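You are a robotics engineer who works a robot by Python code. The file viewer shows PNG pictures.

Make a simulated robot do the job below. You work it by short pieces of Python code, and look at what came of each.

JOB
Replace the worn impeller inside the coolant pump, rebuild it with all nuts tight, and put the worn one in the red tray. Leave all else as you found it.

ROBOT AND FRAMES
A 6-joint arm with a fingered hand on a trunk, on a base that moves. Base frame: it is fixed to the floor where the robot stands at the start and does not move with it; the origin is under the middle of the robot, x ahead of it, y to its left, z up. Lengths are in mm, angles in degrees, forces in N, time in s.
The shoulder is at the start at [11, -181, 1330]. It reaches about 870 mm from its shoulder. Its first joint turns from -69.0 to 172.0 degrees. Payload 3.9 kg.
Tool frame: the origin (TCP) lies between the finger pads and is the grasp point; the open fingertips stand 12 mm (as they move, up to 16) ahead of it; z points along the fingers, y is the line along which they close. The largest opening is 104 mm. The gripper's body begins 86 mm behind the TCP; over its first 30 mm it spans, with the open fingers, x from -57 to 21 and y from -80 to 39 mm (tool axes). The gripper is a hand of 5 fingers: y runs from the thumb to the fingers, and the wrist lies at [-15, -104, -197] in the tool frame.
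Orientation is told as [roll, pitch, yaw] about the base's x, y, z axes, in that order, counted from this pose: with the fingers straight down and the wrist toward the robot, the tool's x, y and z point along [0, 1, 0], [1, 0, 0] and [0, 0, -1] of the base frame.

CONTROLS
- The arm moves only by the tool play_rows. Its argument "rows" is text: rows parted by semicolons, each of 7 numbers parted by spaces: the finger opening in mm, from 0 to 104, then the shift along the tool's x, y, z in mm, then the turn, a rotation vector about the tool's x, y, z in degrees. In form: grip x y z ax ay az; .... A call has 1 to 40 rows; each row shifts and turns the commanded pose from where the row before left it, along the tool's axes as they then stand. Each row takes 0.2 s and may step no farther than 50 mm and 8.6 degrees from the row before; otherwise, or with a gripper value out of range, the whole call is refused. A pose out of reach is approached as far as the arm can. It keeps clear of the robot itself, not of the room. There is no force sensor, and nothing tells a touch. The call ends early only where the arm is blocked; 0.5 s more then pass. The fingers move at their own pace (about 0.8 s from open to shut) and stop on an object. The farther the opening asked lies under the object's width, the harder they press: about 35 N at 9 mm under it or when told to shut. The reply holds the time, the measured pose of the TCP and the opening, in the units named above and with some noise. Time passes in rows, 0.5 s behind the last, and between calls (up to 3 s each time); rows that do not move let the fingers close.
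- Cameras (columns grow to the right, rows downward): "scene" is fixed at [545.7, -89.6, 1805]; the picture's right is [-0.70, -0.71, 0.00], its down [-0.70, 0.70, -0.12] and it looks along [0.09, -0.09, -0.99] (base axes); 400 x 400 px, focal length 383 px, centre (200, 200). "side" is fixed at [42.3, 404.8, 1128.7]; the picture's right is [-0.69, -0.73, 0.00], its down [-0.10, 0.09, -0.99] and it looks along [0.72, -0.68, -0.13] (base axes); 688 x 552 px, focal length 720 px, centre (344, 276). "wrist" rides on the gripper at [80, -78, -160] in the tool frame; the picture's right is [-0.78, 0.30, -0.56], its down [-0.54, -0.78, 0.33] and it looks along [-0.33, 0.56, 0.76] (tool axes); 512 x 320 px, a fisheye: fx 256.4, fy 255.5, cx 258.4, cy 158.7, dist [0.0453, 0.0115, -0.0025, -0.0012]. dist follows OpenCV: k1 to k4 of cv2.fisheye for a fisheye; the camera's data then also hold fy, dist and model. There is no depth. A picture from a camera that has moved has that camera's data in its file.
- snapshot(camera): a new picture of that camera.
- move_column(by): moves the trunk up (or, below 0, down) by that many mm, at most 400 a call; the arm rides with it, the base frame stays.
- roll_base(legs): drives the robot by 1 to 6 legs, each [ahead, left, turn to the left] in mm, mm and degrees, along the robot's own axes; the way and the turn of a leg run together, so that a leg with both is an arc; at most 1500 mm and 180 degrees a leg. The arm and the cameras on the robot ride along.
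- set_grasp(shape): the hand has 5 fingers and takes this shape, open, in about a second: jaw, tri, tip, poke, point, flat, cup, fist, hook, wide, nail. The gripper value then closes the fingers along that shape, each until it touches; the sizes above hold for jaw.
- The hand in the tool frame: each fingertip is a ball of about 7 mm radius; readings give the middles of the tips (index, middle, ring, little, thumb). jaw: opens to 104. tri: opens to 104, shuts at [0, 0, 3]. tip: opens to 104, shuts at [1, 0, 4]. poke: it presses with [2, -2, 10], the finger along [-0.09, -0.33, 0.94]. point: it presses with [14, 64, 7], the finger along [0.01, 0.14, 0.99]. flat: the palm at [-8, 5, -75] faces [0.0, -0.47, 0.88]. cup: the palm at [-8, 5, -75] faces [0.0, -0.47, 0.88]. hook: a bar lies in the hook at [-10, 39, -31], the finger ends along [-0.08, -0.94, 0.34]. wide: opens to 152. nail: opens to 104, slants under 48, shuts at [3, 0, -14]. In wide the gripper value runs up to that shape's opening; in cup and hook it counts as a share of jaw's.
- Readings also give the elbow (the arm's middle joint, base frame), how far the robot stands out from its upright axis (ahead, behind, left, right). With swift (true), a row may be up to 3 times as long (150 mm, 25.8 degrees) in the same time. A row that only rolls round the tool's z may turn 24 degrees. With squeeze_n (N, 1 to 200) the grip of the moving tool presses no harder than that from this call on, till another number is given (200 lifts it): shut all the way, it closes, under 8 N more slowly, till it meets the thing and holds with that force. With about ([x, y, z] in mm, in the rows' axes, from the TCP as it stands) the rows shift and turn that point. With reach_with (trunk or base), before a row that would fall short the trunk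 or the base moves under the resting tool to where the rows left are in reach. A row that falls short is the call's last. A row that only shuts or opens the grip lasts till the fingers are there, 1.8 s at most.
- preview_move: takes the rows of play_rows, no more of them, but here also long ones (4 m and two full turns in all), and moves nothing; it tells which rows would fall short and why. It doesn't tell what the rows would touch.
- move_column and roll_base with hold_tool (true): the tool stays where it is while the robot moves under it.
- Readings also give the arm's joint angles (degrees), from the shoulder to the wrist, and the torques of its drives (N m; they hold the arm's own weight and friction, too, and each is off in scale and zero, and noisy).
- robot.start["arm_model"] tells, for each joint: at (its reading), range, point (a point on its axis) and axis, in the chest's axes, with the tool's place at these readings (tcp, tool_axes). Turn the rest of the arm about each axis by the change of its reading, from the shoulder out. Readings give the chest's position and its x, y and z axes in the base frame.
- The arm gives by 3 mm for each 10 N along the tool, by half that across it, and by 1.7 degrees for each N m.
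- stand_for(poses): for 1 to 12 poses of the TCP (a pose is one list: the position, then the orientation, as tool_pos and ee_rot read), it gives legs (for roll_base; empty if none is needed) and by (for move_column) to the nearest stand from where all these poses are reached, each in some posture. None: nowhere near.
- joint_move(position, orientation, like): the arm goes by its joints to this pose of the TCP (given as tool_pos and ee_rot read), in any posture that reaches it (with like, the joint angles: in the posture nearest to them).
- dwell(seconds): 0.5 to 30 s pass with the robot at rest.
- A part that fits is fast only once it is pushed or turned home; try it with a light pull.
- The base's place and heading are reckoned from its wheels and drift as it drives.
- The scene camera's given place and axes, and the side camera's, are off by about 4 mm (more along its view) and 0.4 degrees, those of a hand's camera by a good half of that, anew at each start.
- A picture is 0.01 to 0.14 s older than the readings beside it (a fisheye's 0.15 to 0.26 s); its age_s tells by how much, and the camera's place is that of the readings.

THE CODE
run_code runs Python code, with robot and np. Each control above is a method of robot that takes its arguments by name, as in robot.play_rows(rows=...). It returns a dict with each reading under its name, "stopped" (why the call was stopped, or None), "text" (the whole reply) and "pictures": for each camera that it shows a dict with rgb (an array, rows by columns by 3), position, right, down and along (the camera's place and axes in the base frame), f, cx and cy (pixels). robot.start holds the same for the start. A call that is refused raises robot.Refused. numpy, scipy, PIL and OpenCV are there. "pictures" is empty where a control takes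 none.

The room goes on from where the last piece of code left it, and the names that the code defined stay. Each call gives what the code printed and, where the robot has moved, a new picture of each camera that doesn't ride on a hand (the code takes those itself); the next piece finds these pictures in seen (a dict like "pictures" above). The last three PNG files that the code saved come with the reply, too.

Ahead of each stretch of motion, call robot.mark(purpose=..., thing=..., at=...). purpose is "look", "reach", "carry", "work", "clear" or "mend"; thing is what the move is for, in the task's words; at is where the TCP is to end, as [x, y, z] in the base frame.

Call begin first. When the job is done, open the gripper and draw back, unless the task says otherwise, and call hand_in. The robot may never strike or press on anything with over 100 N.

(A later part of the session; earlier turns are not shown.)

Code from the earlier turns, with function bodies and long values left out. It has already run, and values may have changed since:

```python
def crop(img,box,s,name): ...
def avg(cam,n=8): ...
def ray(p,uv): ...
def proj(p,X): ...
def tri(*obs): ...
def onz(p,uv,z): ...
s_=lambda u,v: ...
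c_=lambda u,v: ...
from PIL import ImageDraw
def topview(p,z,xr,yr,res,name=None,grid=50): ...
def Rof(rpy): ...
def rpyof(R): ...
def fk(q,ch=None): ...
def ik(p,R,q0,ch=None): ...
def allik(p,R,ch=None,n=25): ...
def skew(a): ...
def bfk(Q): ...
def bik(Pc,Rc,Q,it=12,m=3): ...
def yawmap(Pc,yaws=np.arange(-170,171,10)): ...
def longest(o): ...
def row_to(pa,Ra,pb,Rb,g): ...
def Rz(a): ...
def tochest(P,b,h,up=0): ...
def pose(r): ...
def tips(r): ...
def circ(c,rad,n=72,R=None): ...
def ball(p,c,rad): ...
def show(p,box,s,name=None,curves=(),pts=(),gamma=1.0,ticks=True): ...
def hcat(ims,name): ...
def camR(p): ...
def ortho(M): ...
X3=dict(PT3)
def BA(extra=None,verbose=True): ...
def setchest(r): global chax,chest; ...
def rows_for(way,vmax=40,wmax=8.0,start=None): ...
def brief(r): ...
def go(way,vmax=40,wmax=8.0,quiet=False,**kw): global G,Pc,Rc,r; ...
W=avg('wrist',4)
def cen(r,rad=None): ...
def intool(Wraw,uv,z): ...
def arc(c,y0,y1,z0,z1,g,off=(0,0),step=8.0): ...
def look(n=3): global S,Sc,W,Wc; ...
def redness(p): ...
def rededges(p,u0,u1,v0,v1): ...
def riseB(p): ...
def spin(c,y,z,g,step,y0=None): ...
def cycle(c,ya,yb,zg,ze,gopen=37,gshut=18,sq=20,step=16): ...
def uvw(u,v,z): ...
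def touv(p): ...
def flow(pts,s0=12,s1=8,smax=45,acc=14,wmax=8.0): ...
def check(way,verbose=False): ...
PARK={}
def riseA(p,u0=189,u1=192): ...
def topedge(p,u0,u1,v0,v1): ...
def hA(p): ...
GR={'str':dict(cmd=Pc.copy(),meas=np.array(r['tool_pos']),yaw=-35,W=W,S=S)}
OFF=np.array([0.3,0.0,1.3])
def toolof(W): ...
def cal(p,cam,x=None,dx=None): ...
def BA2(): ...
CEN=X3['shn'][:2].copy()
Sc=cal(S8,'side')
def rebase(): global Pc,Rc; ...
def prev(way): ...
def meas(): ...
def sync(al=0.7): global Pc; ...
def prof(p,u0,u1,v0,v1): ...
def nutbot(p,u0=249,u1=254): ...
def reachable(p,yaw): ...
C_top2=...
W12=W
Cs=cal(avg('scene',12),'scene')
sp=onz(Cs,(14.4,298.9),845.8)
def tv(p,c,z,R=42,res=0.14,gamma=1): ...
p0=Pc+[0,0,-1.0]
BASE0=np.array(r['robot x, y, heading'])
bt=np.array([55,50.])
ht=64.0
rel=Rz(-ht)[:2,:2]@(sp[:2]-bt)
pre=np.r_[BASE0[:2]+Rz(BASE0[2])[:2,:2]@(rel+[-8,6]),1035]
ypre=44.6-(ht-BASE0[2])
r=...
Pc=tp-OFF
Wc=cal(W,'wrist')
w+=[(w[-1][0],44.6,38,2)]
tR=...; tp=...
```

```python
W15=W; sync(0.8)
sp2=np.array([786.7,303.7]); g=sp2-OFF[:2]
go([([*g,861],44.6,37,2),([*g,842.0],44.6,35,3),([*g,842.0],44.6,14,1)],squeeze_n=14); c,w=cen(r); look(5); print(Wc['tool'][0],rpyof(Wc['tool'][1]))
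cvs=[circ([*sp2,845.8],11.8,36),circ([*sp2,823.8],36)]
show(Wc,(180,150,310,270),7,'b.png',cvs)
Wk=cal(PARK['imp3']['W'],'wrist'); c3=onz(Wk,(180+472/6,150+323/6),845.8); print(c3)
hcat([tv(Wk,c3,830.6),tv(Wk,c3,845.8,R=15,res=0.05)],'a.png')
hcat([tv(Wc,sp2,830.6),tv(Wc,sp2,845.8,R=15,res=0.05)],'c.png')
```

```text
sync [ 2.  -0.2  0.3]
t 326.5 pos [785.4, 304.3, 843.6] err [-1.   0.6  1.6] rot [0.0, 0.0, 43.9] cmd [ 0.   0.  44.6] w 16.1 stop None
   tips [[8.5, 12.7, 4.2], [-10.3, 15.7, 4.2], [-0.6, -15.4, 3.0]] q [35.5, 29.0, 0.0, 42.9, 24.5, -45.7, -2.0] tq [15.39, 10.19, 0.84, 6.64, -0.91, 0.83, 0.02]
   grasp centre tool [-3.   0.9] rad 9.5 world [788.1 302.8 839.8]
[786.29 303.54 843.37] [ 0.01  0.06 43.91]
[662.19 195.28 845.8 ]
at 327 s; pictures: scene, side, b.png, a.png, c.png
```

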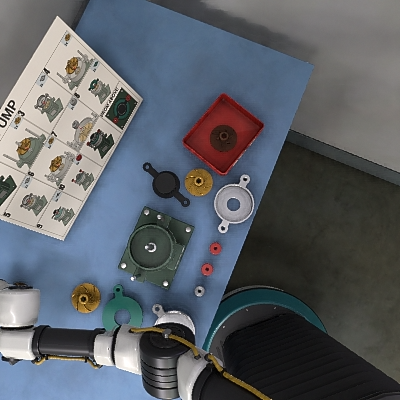

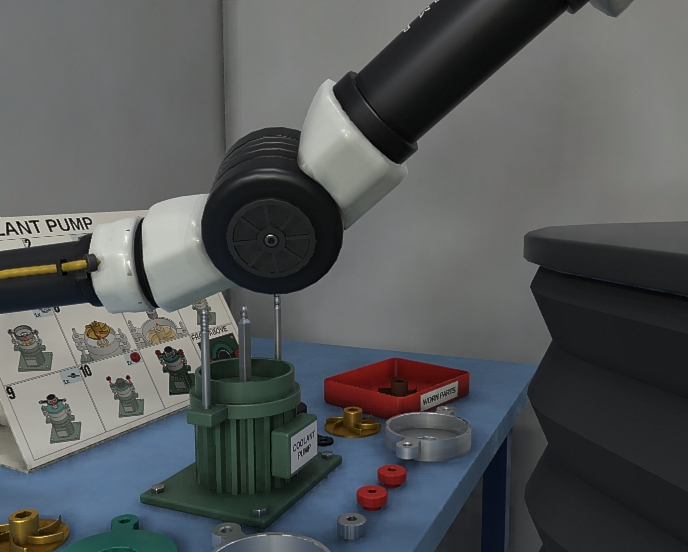

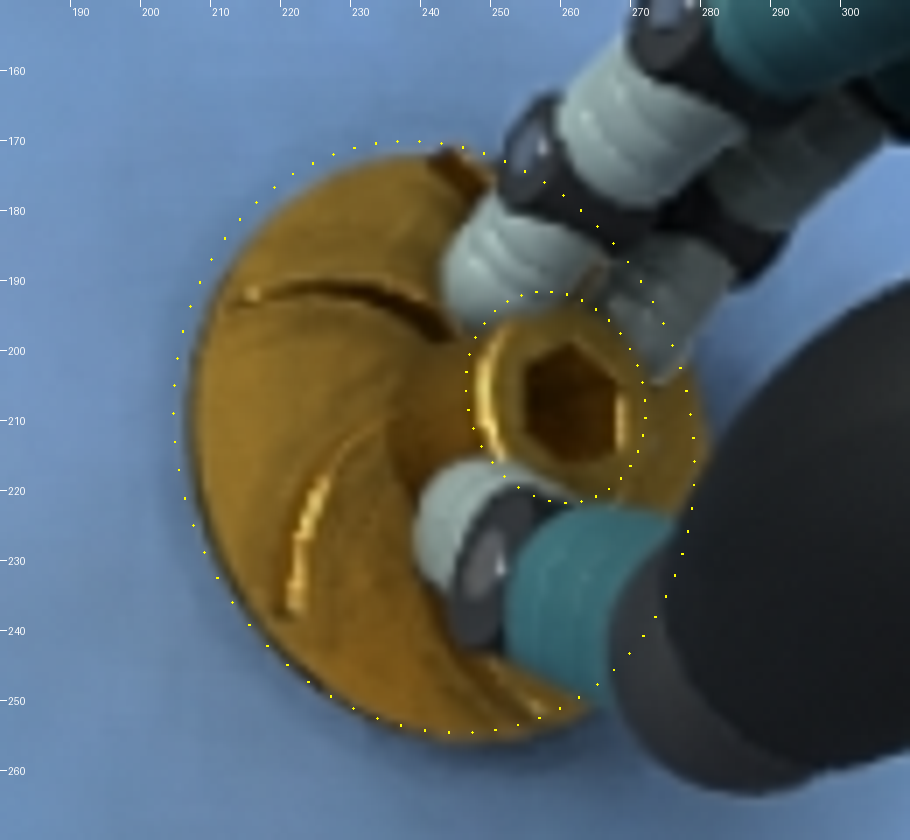

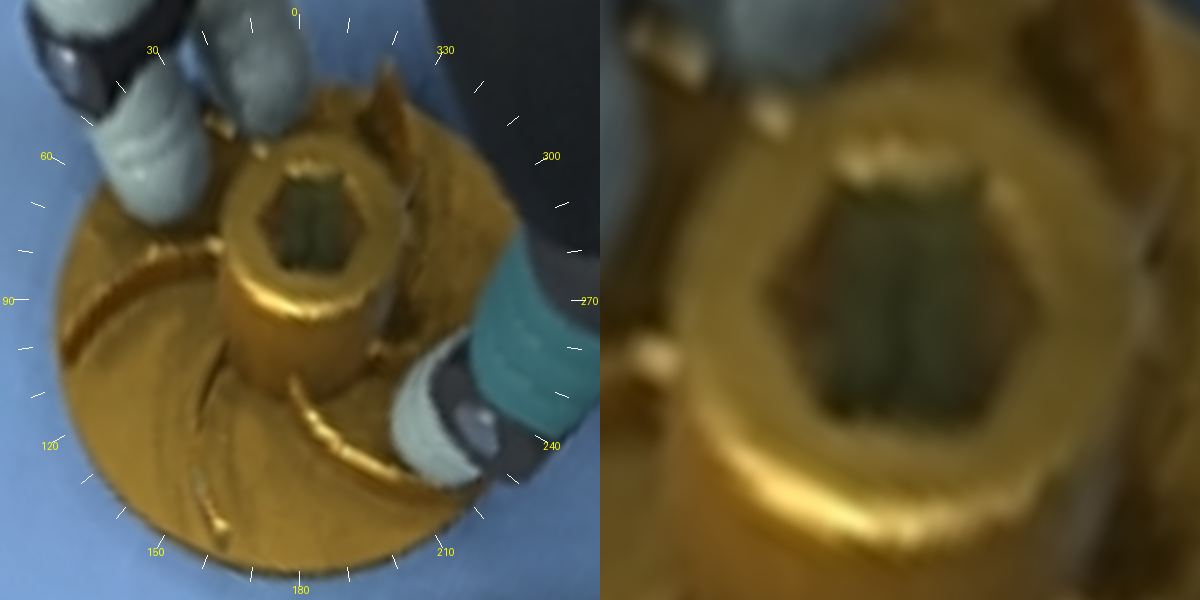

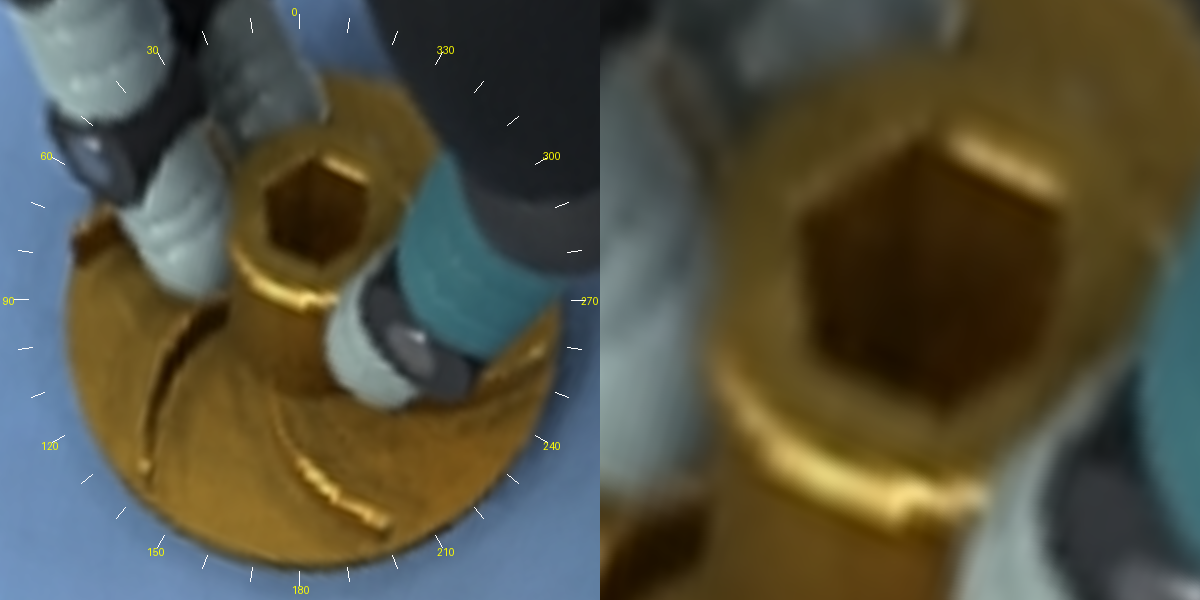

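```python
robot.mark(purpose='carry',thing='new impeller to the pump shaft',at=[628,-16,942])
BASE1=np.array(r['robot x, y, heading'])
# aim: after turning back, the hand is a little right of the pump
tb=Rz(-BASE0[2])[:2,:2]@(np.array([668,-105.])-BASE0[:2]); pre=np.r_[BASE1[:2]+Rz(BASE1[2])[:2,:2]@tb,1056]; ypre=3+BASE1[2]-BASE0[2]; print(pre,ypre)
w=flow([(Pc+[0,0,30],44.6,14),([770,303,960],43,14),(pre,ypre,14)],s0=6,s1=14)
if check(w) and prev(w):
    go(w); cen(r); look(4)
    tp,tR=Wc['tool']
    show(Wc,(180,150,310,270),7,'b.png',[circ(tp+tR@[-2.3,0,-2.4],11.8,36),circ(tp+tR@[-2.3,0,19.6],36)])
```

```text
[ 660.41  343.4  1056.  ] 40.6
check rows 9 err 0.0 sv 49 qmin [ 27.  27.  44.  13. -92.  -3.] qmax [ 35.  36.  98.  26. -47.  22.] elbow zmin [ 428.   59. 1083.]
preview: every row is in reach
t 328.8 pos [659.7, 344.4, 1059.0] err [-0.7  1.   3. ] rot [-0.2, -0.4, 40.1] cmd [ 0.   0.  40.6] w 15.1 stop None
   tips [[7.6, 10.8, 3.7], [-8.4, 13.6, 2.5], [0.4, -12.9, 1.6]] q [29.0, 25.7, 0.0, 98.8, 11.6, -92.8, 21.8] tq [14.07, 7.36, 0.04, 5.38, -0.82, 0.53, -0.13]
   grasp centre tool [-2.4  0.9] rad 7.1 world [ 661.9  343.2 1056.4]
at 329 s; pictures: scene, side, b.png
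```

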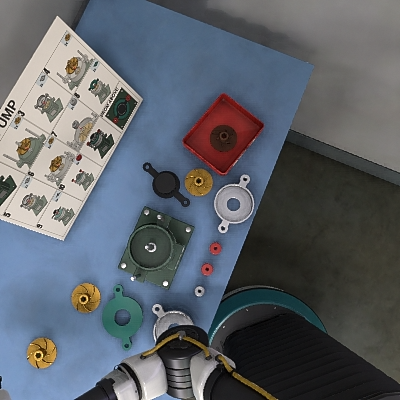

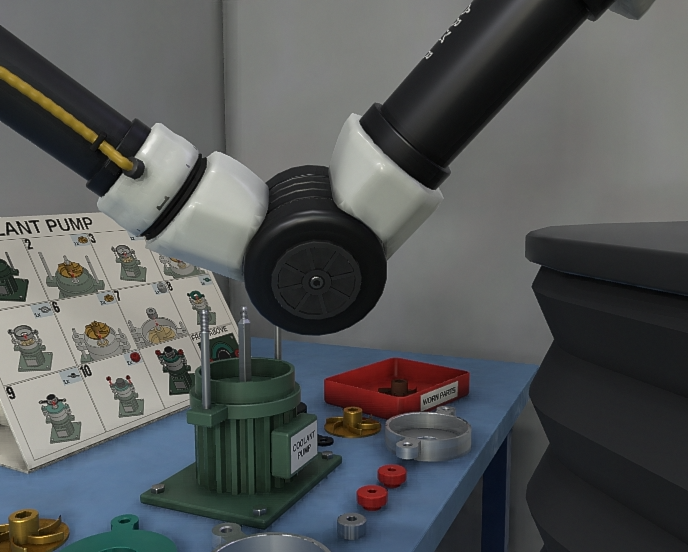

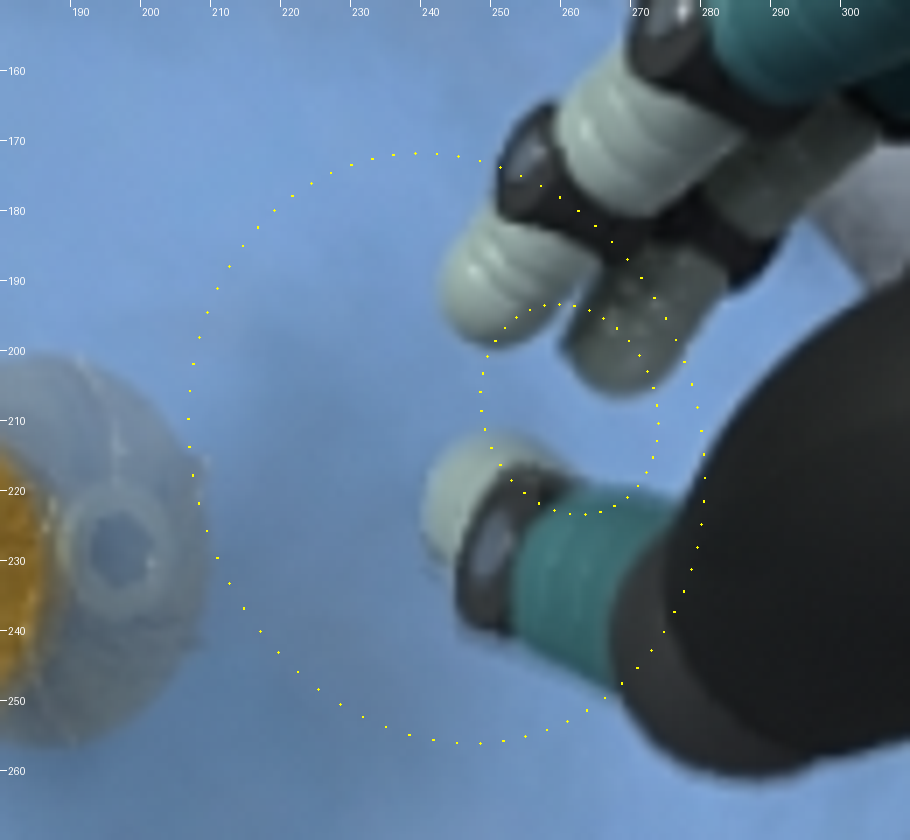

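```python
Cs=cal(avg('scene',10),'scene')
sp=onz(Cs,(38.5,354.5),845.8); print(sp)
show(Cs,(15,325,70,380),14,'c.png')
robot.mark(purpose='mend',thing='new impeller: slipped and fell on the table, pick it up again',at=[660,345,844])
go([(Pc+[0,0,-12],40.6,38,1,1),(Pc+[0,0,-40],40.6,38,1),(Pc+[0,0,-75],40.6,38,1),(Pc+[0,0,-100],40.6,38,1),(Pc+[0,0,-110],40.6,38,1),(Pc+[0,0,-110],40.6,38,2)]); look(6)
Cs=cal(avg('scene',6),'scene')
show(Wc,(110,130,310,320),5,'b.png')
tv(Cs,sp,829).save('a.png')
```

```text
[643.38 359.28 845.8 ]
t 331.2 pos [660.0, 345.3, 946.4] err [-0.4  1.9  0.4] rot [-0.1, 0.2, 40.2] cmd [ 0.   0.  40.6] w 36.9 stop None
   tips [[8.0, 26.6, 4.0], [-8.4, 25.7, 3.8], [-0.5, -26.3, 3.0]] q [20.9, 22.2, 0.0, 89.5, 8.0, -76.0, 21.9] tq [13.02, 7.13, 0.35, 6.3, -0.96, 0.68, -0.03]
at 331 s; pictures: scene, side, c.png, b.png, a.png
```

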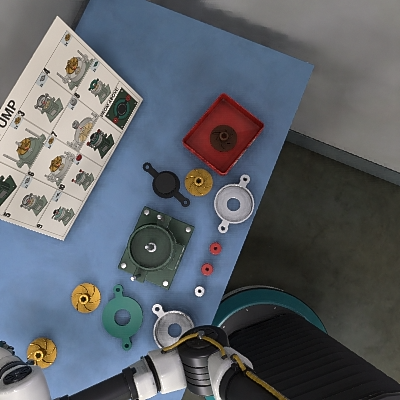

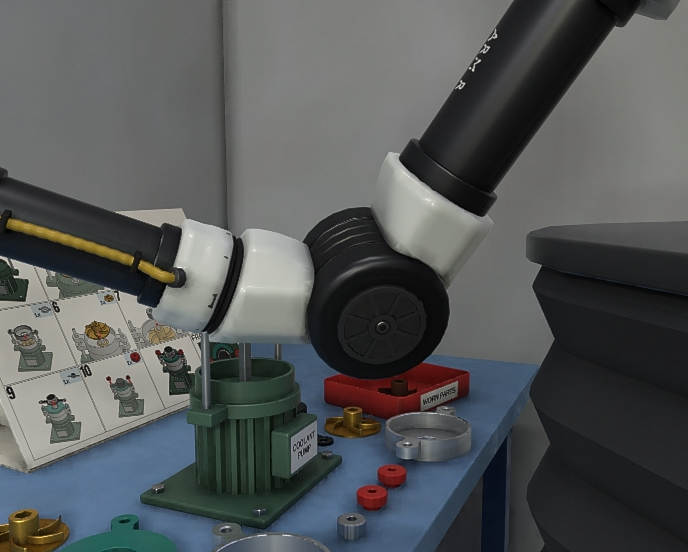

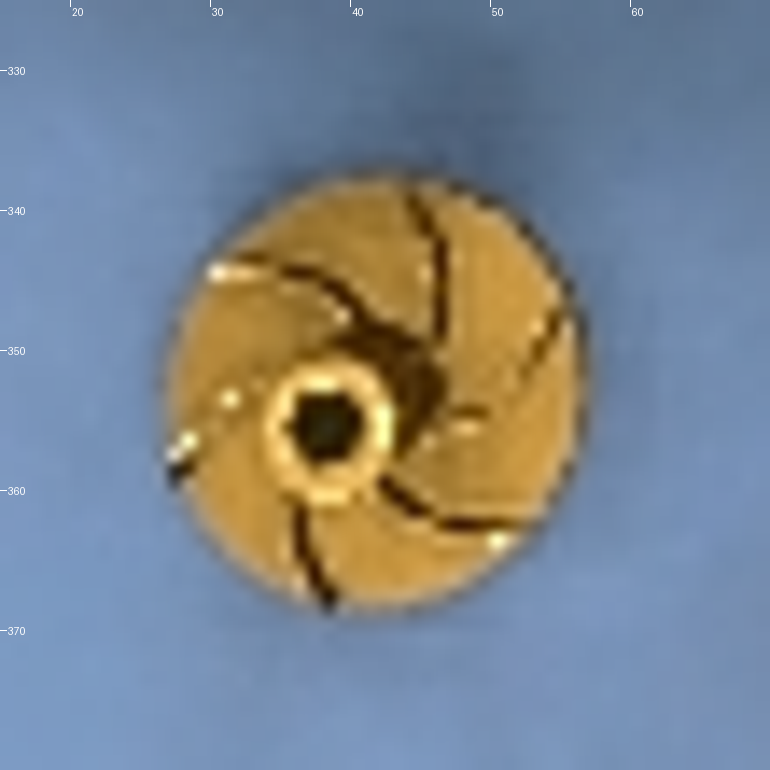

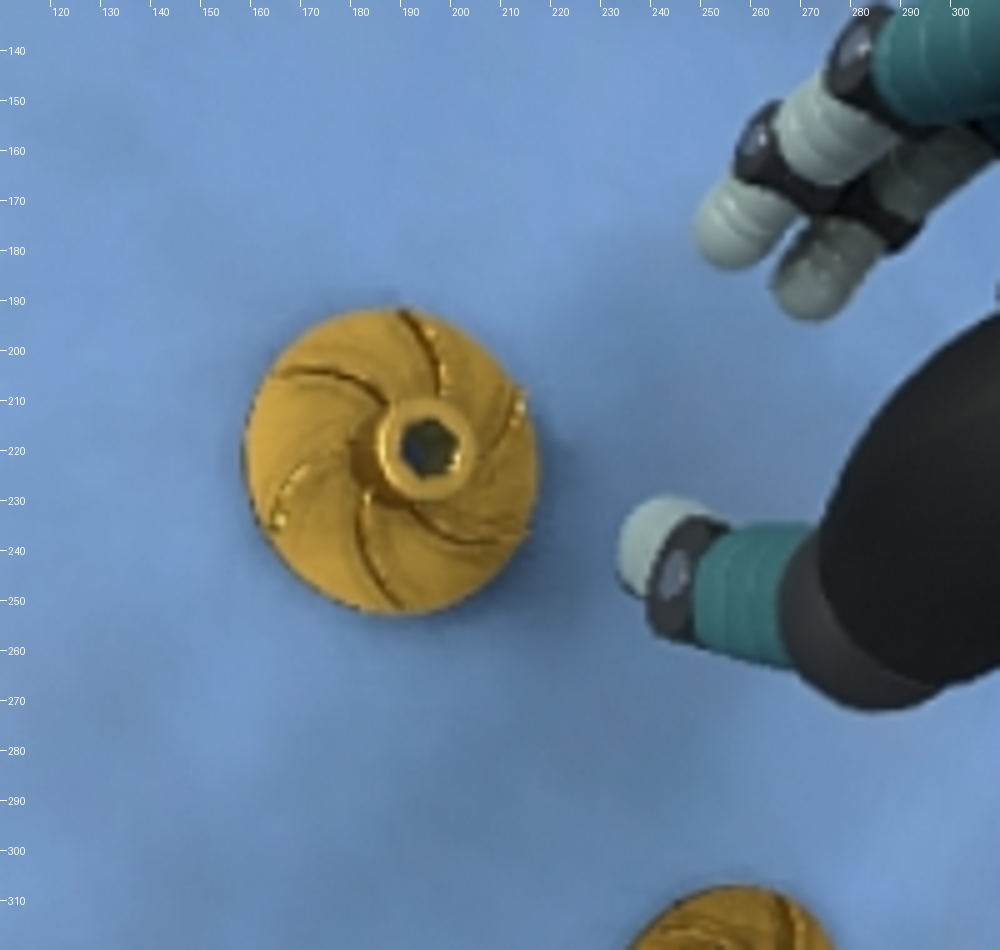

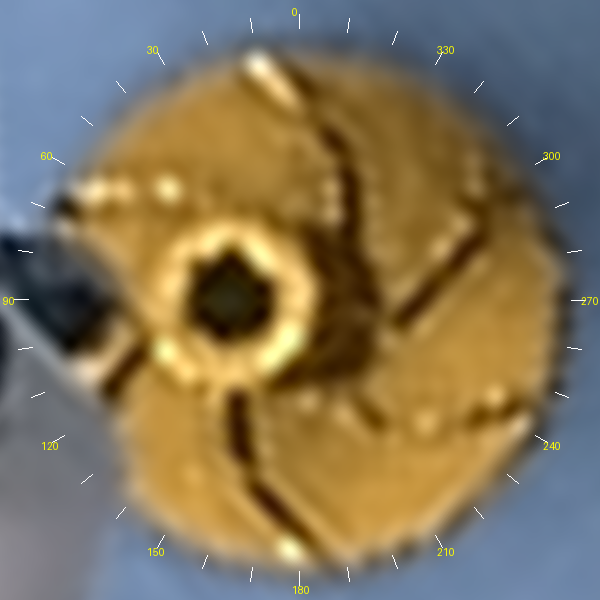

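```python
sp2=onz(Wc,(195.6,219.8),845.8); print(sp2, Wc['tool'][0])
hcat([tv(Wc,sp2,830.6),tv(Wc,sp2,845.8,R=15,res=0.05)],'a.png')
show(Wc,(150,180,230,260),11,'b.png',[circ([*sp2[:2],845.8],11.8,36),circ([*sp2[:2],823.8],36)])
```

```text
[649.2  352.38 845.8 ] [660.14 344.32 946.79]
at 331 s; pictures: a.png, b.png
```

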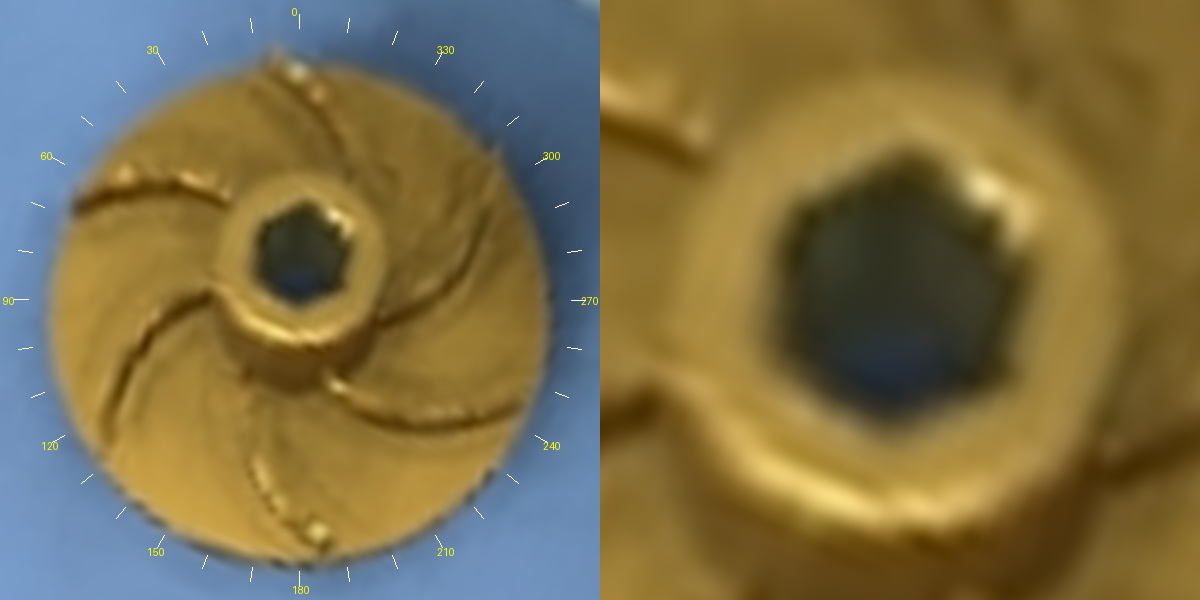

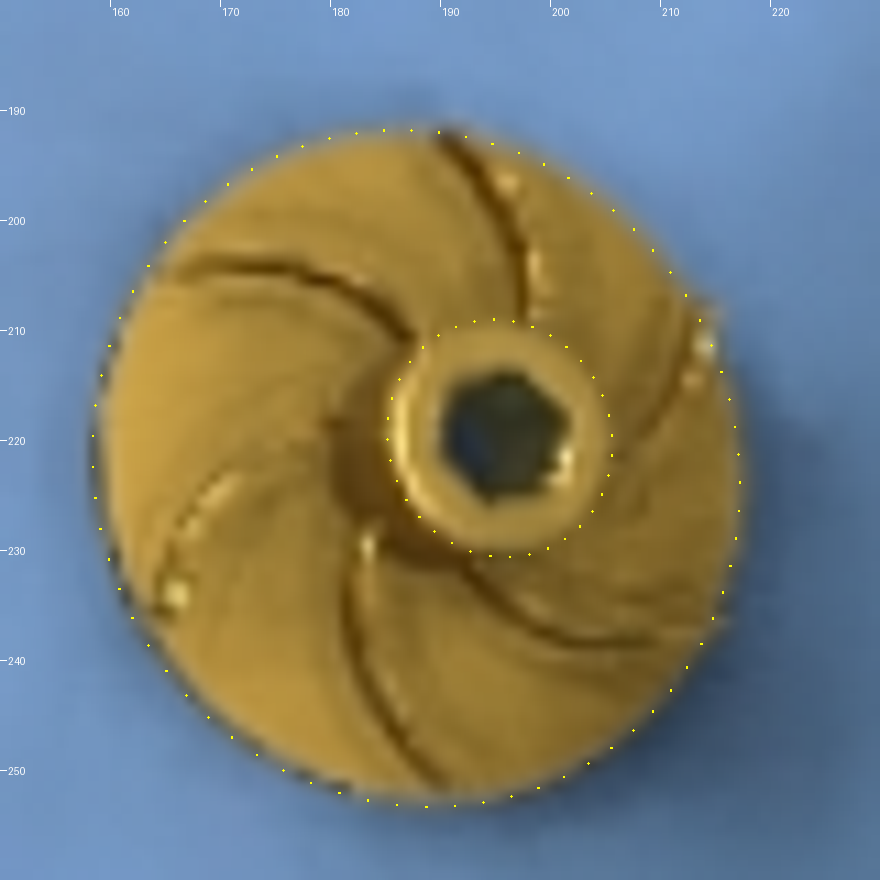

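```python
sync(0.6); g=sp2[:2]-OFF[:2]
w=flow([([*(g+[2,-1]),900],40.6,38),([*g,858],40.6,38)],s0=14,s1=7); w+=[(w[-1][0],40.6,38,2)]
if prev(w):
    go(w); look(6); tp,tR=Wc['tool']; print(tp,rpyof(tR))
    cvs=[circ([*sp2[:2],845.8],11.8,36),circ([*sp2[:2],823.8],36)]
    show(Wc,(180,160,290,270),9,'b.png',cvs)
    hcat([tv(Wc,sp2,830.6),tv(Wc,sp2,845.8,R=15,res=0.05)],'a.png')
```

```text
sync [-0.8  1.3 -0.7]
preview: every row is in reach
t 332.5 pos [647.6, 352.8, 860.1] err [-1.3  0.4  2.1] rot [-0.1, 0.2, 40.2] cmd [ 0.   0.  40.6] w 36.9 stop None
   tips [[8.0, 26.6, 4.0], [-8.4, 25.7, 3.8], [-0.5, -26.3, 3.0]] q [18.7, 16.9, 0.0, 77.5, 2.7, -61.9, 21.9] tq [12.09, 6.64, 0.26, 6.83, -1.13, 0.49, 0.05]
[648.17 352.52 859.7 ] [-0.09  0.14 40.27]
at 333 s; pictures: scene, side, b.png, a.png
```

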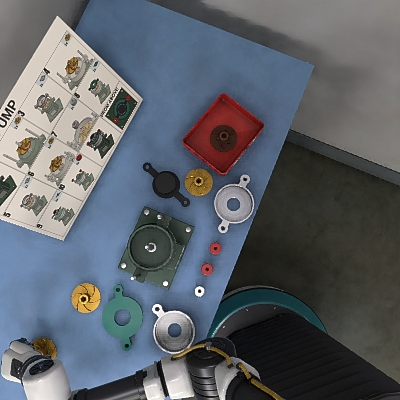

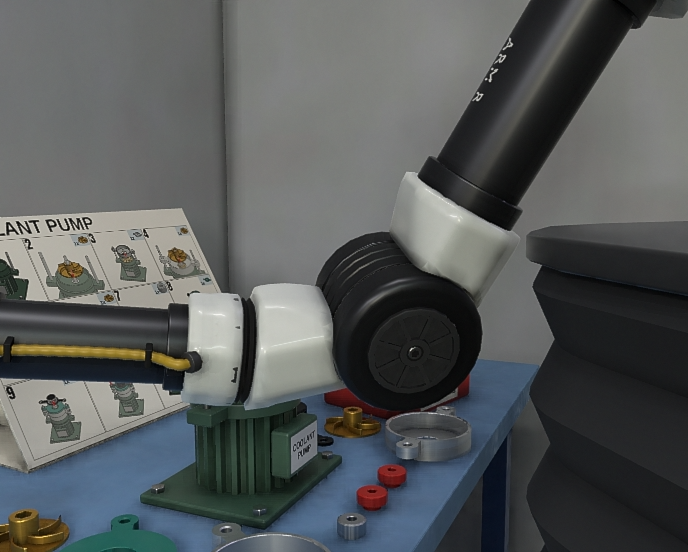

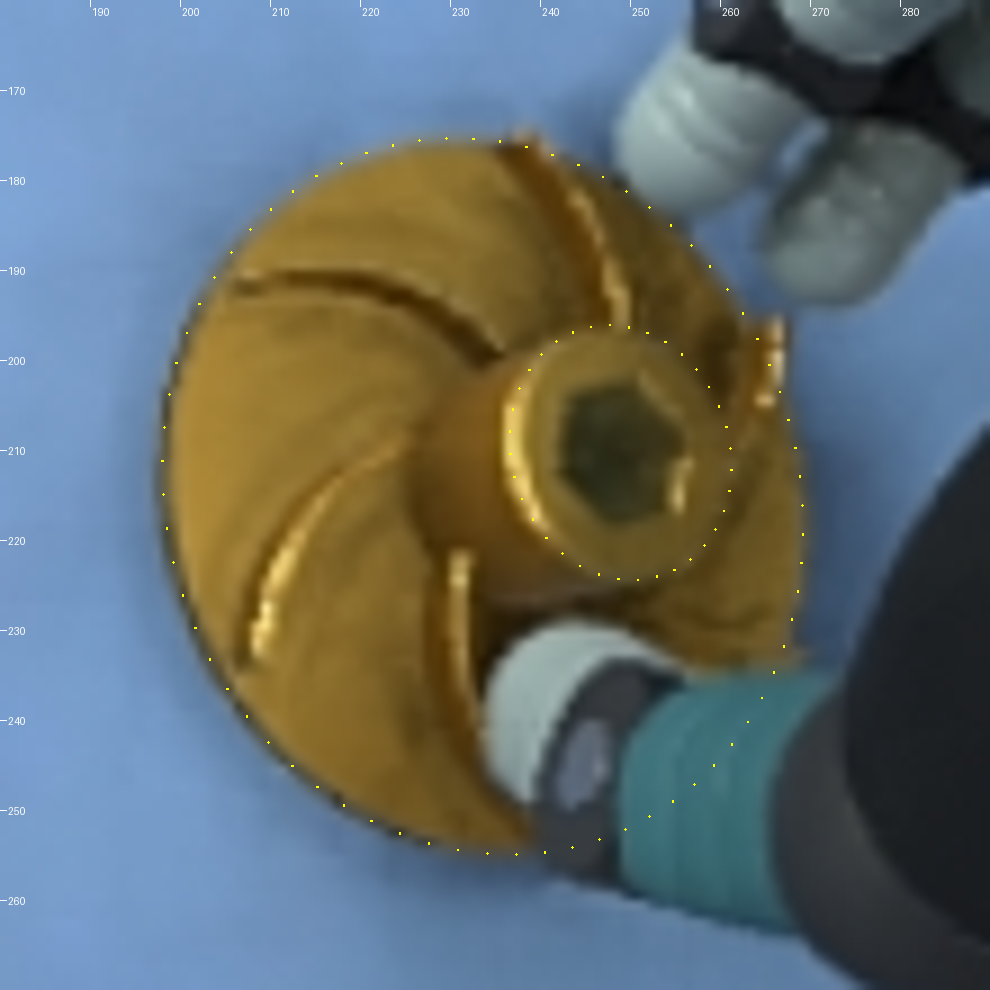

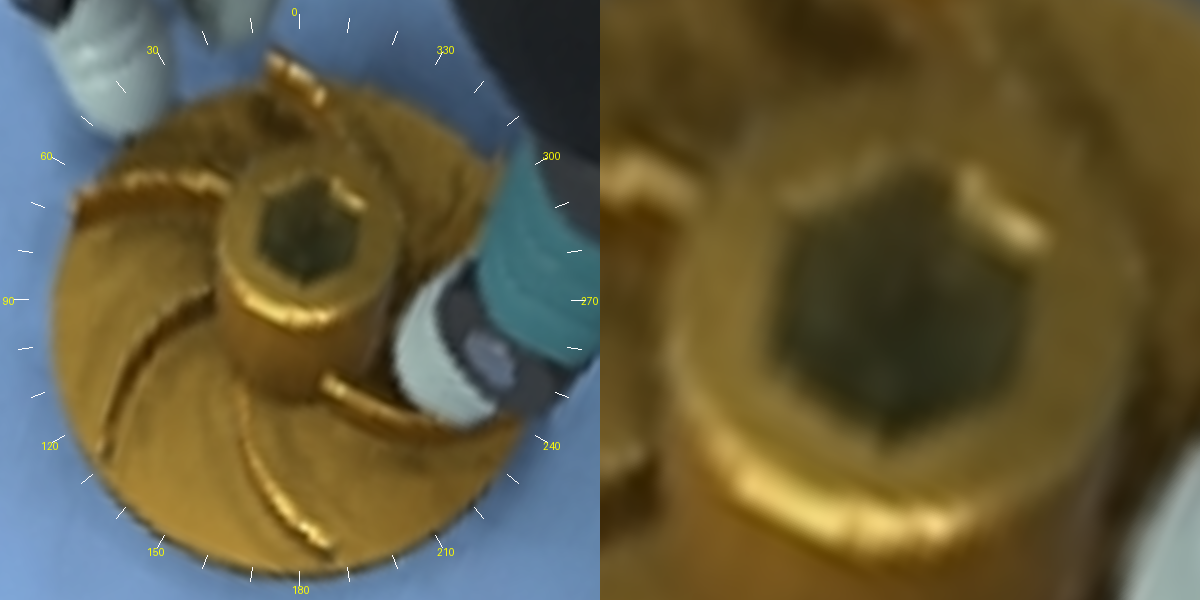

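```python
p0=Pc+[1.4,-0.8,-16.9]
go([(p0+[0,0,7],40.6,35,1),(p0,40.6,35,2),(p0,40.6,8,1)],squeeze_n=18); c,w=cen(r); look(4); Wg=Wc; print(Wc['tool'][0])
def imp_overlay(Wc,off=(0,0),zt=-3.0):
    tp,tR=Wc['tool']; return [circ(tp+tR@[off[0],off[1],zt],11.8,36,tR),circ(tp+tR@[off[0],off[1],zt+22],36,72,tR)]
a_=show(Wc,(190,160,300,265),5.5,None,imp_overlay(Wc))
go([(p0+[0,0,4],40.6,8,1),(p0+[0,0,10],40.6,8,1),(p0+[0,0,15],40.6,8,1),(p0+[0,0,15],40.6,8,2)]); cen(r); look(4)
hcat([a_,show(Wc,(190,160,300,265),5.5,None,imp_overlay(Wc))],'a.png')
```

```text
t 334.5 pos [650.2, 353.0, 842.3] err [-0.1  1.4  1.2] rot [-0.1, 0.2, 40.2] cmd [ 0.   0.  40.6] w 19.6 stop None
   tips [[9.5, 15.0, 3.4], [-9.5, 14.6, 3.3], [0.6, -15.3, 2.2]] q [18.9, 16.5, 0.0, 74.1, 2.4, -58.6, 21.8] tq [13.43, 5.98, -0.26, 8.19, -1.24, 0.7, 0.07]
   grasp centre tool [0.3 1.2] rad 9.6 world [651.  354.  839.3]
[650.03 352.54 841.94]
t 335.7 pos [650.5, 351.0, 857.8] err [ 0.2 -0.6  1.7] rot [-0.1, 0.2, 40.2] cmd [ 0.   0.  40.6] w 17.4 stop None
   tips [[9.2, 13.8, 3.9], [-9.0, 14.6, 2.6], [0.6, -15.3, 2.2]] q [18.8, 17.1, 0.0, 77.0, 3.0, -61.4, 21.8] tq [13.53, 6.0, 0.08, 7.31, -1.28, 0.7, 0.06]
   grasp centre tool [-0.5  0.8] rad 9.2 world [651.5 351.2 854.9]
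at 336 s; pictures: scene, side, a.png
```

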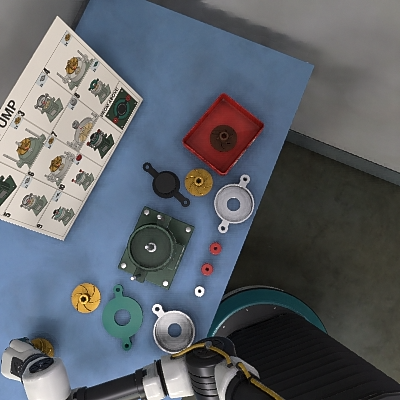

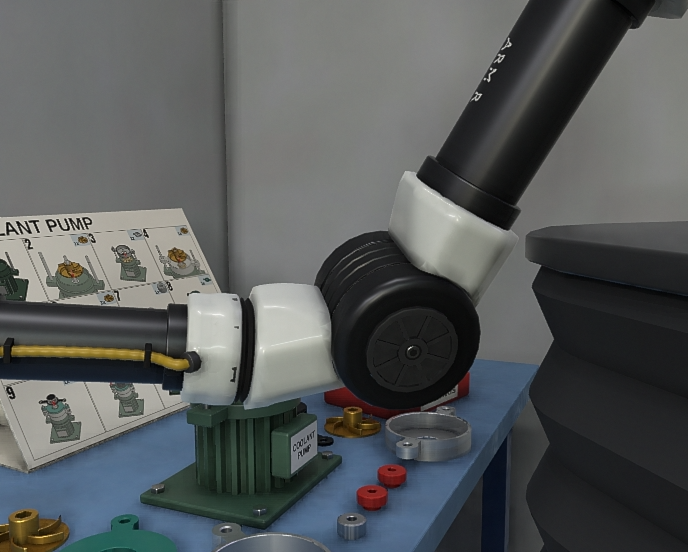

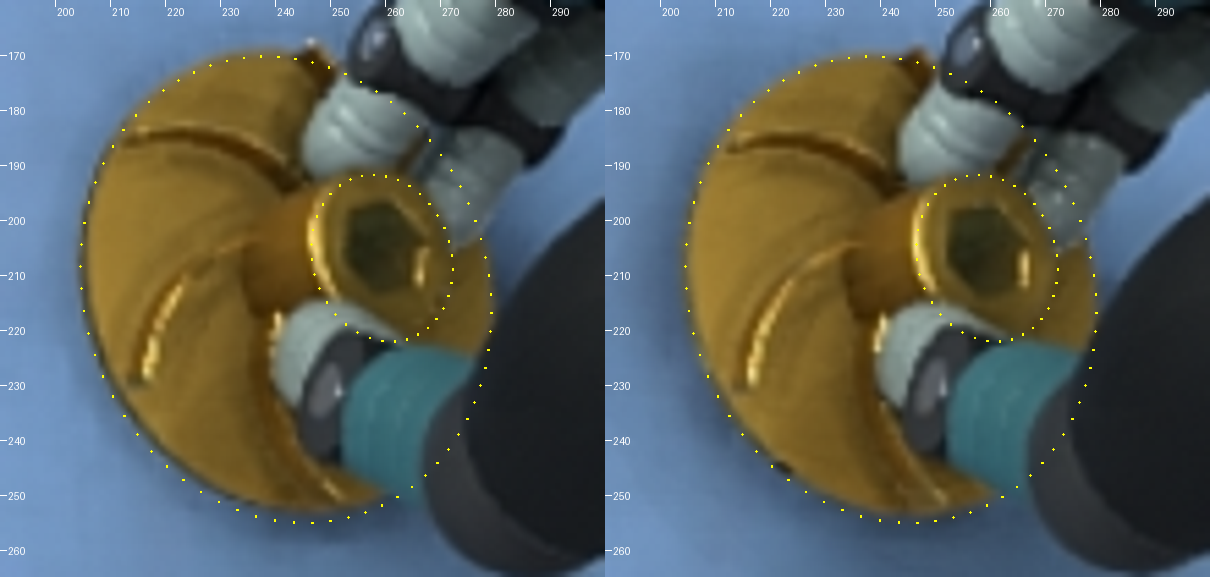

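```python
robot.mark(purpose='carry',thing='new impeller to the pump shaft',at=[628,-16,942])
BASE1=np.array(r['robot x, y, heading'])
tb=Rz(-BASE0[2])[:2,:2]@(np.array([627,-12.])-BASE0[:2]); pre=np.r_[BASE1[:2]+Rz(BASE1[2])[:2,:2]@tb,1052]; ypre=9+BASE1[2]-BASE0[2]; print(pre,ypre)
w=flow([([635,362,930],42,8),(pre,ypre,8)],s0=8,s1=8,smax=35,acc=8)
if check(w) and prev(w):
    go(w); c,_=cen(r); look(2); Wg2=Wc
    show(Wc,(190,160,300,265),6,'b.png',imp_overlay(Wc))
    if np.abs(c).max()<2.2 and r['width']>15.5 and r['fingertips'][0][1]>12:
        th=BASE0[2]-BASE1[2]; d=Rz(-BASE1[2]-th/2)[:2,:2]@(BASE0[:2]-BASE1[:2])/np.sinc(th/360)
        r=robot.roll_base(legs=[[float(d[0]),float(d[1]),float(th)]]); print(r['text'])
```

```text
[ 571.18  392.07 1052.  ] 46.6
check rows 9 err 0.0 sv 89 qmin [ 19.  10.  78.   0. -96.  15.] qmax [ 29.  18. 103.   5. -62.  21.] elbow zmin [ 367.   47. 1041.]
preview: every row is in reach
t 338.0 pos [571.0, 392.2, 1053.0] err [-0.2  0.1  1. ] rot [-0.1, 0.0, 46.3] cmd [ 0.   0.  46.6] w 17.4 stop None
   tips [[9.2, 14.4, 3.6], [-9.0, 14.6, 2.6], [0.6, -15.3, 2.2]] q [29.8, 9.2, 0.0, 103.0, -1.2, -96.9, 14.5] tq [15.29, 3.71, -0.09, 6.36, -0.81, 0.8, -0.01]
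   grasp centre tool [-0.  1.] rad 9.3 world [ 571.7  392.9 1050.2]
time: 340.3
tool_pos: [632.0, 3.5, 1053.1]
ee_rot: [-0.1, 0.0, 10.1]
width: 17.1
shape: tri
fingertips: [[8.0, 13.8, 2.6], [-9.2, 14.9, 3.4], [-25.5, -3.9, -65.9], [-36.9, -5.2, -70.4], [-1.0, -14.5, 2.5]]
joint angles: [29.8, 9.2, 0.0, 103.0, -1.3, -96.9, 14.5]
joint torques: [14.7, 3.54, -0.08, 7.0, -0.88, 0.68, -0.04]
elbow: [292.9, -86.3, 1062.7]
trunk travel left (down, up): [-432.0, 25.0]
robot x, y, heading: [5.2, 29.5, 27.2]
stands out: [594.0, 307.0, 284.0, 374.0]
chest position: [-13.8, 15.1, 1328.4]
chest axes: [[0.8896, 0.4568, -0.004], [-0.4568, 0.8896, 0.0024], [0.0047, -0.0003, 1.0]]
at 340 s; pictures: scene, side, b.png
```

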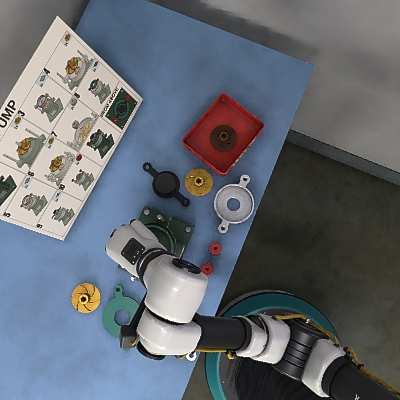

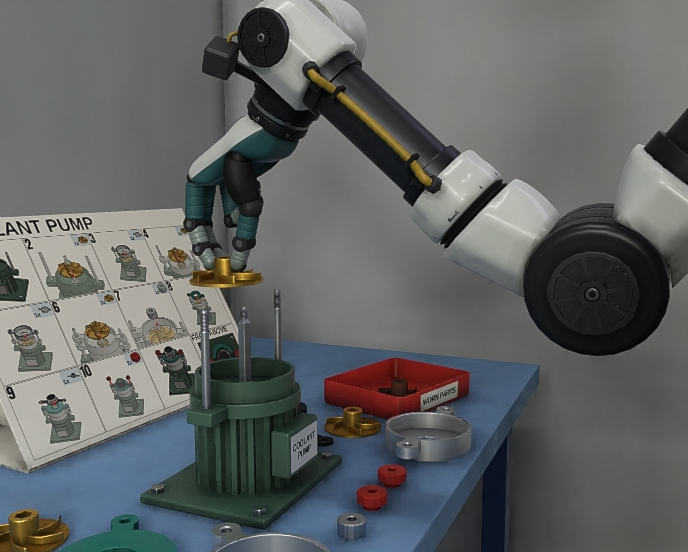

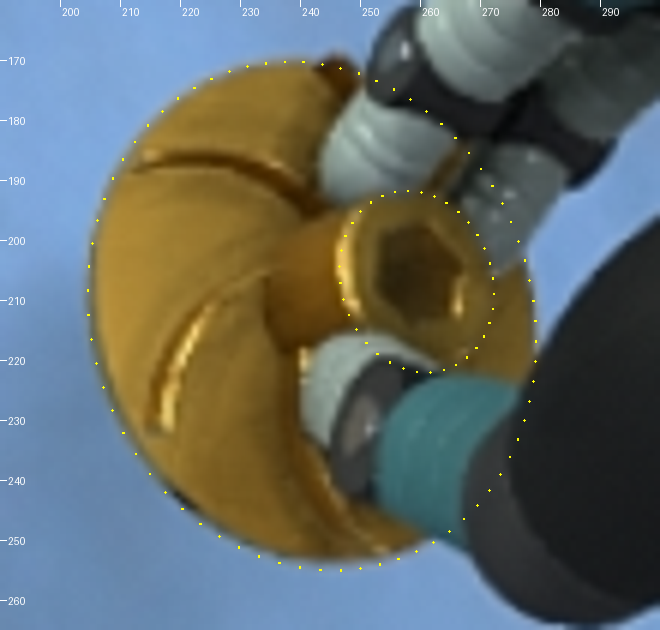

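```python
look(5); W.pop('cmd'); W.pop('tool',None); Wc=cal(W,'wrist'); print(Wc['tool'][0],rpyof(Wc['tool'][1]))
KP={'rodA':X3['rodA'],'b1':X3['b1'],'b2':X3['b2'],'c1':X3['c1'],'c2':X3['c2'],'imp3':c3,'shaft':np.r_[CEN,1004.6]}
show(Wc,(0,0,320,320),3.8,'a.png',[],list(KP.values()))
tp,tR=Wc['tool']; T=tp+np.array(r['fingertips'])[[0,1,4]]@tR.T
show(Sc,(170,220,310,340),8,'b.png',[ball(Sc,t,7) for t in T]+imp_overlay(Wc))
Wr=cal(GR['ring1']['Wup'],'wrist'); show(Wr,(0,0,320,320),3.8,'c.png',[],list(KP.values()))
```

```text
[ 631.86    3.66 1053.42] [-0.12  0.03 10.13]
at 340 s; pictures: a.png, b.png, c.png
```

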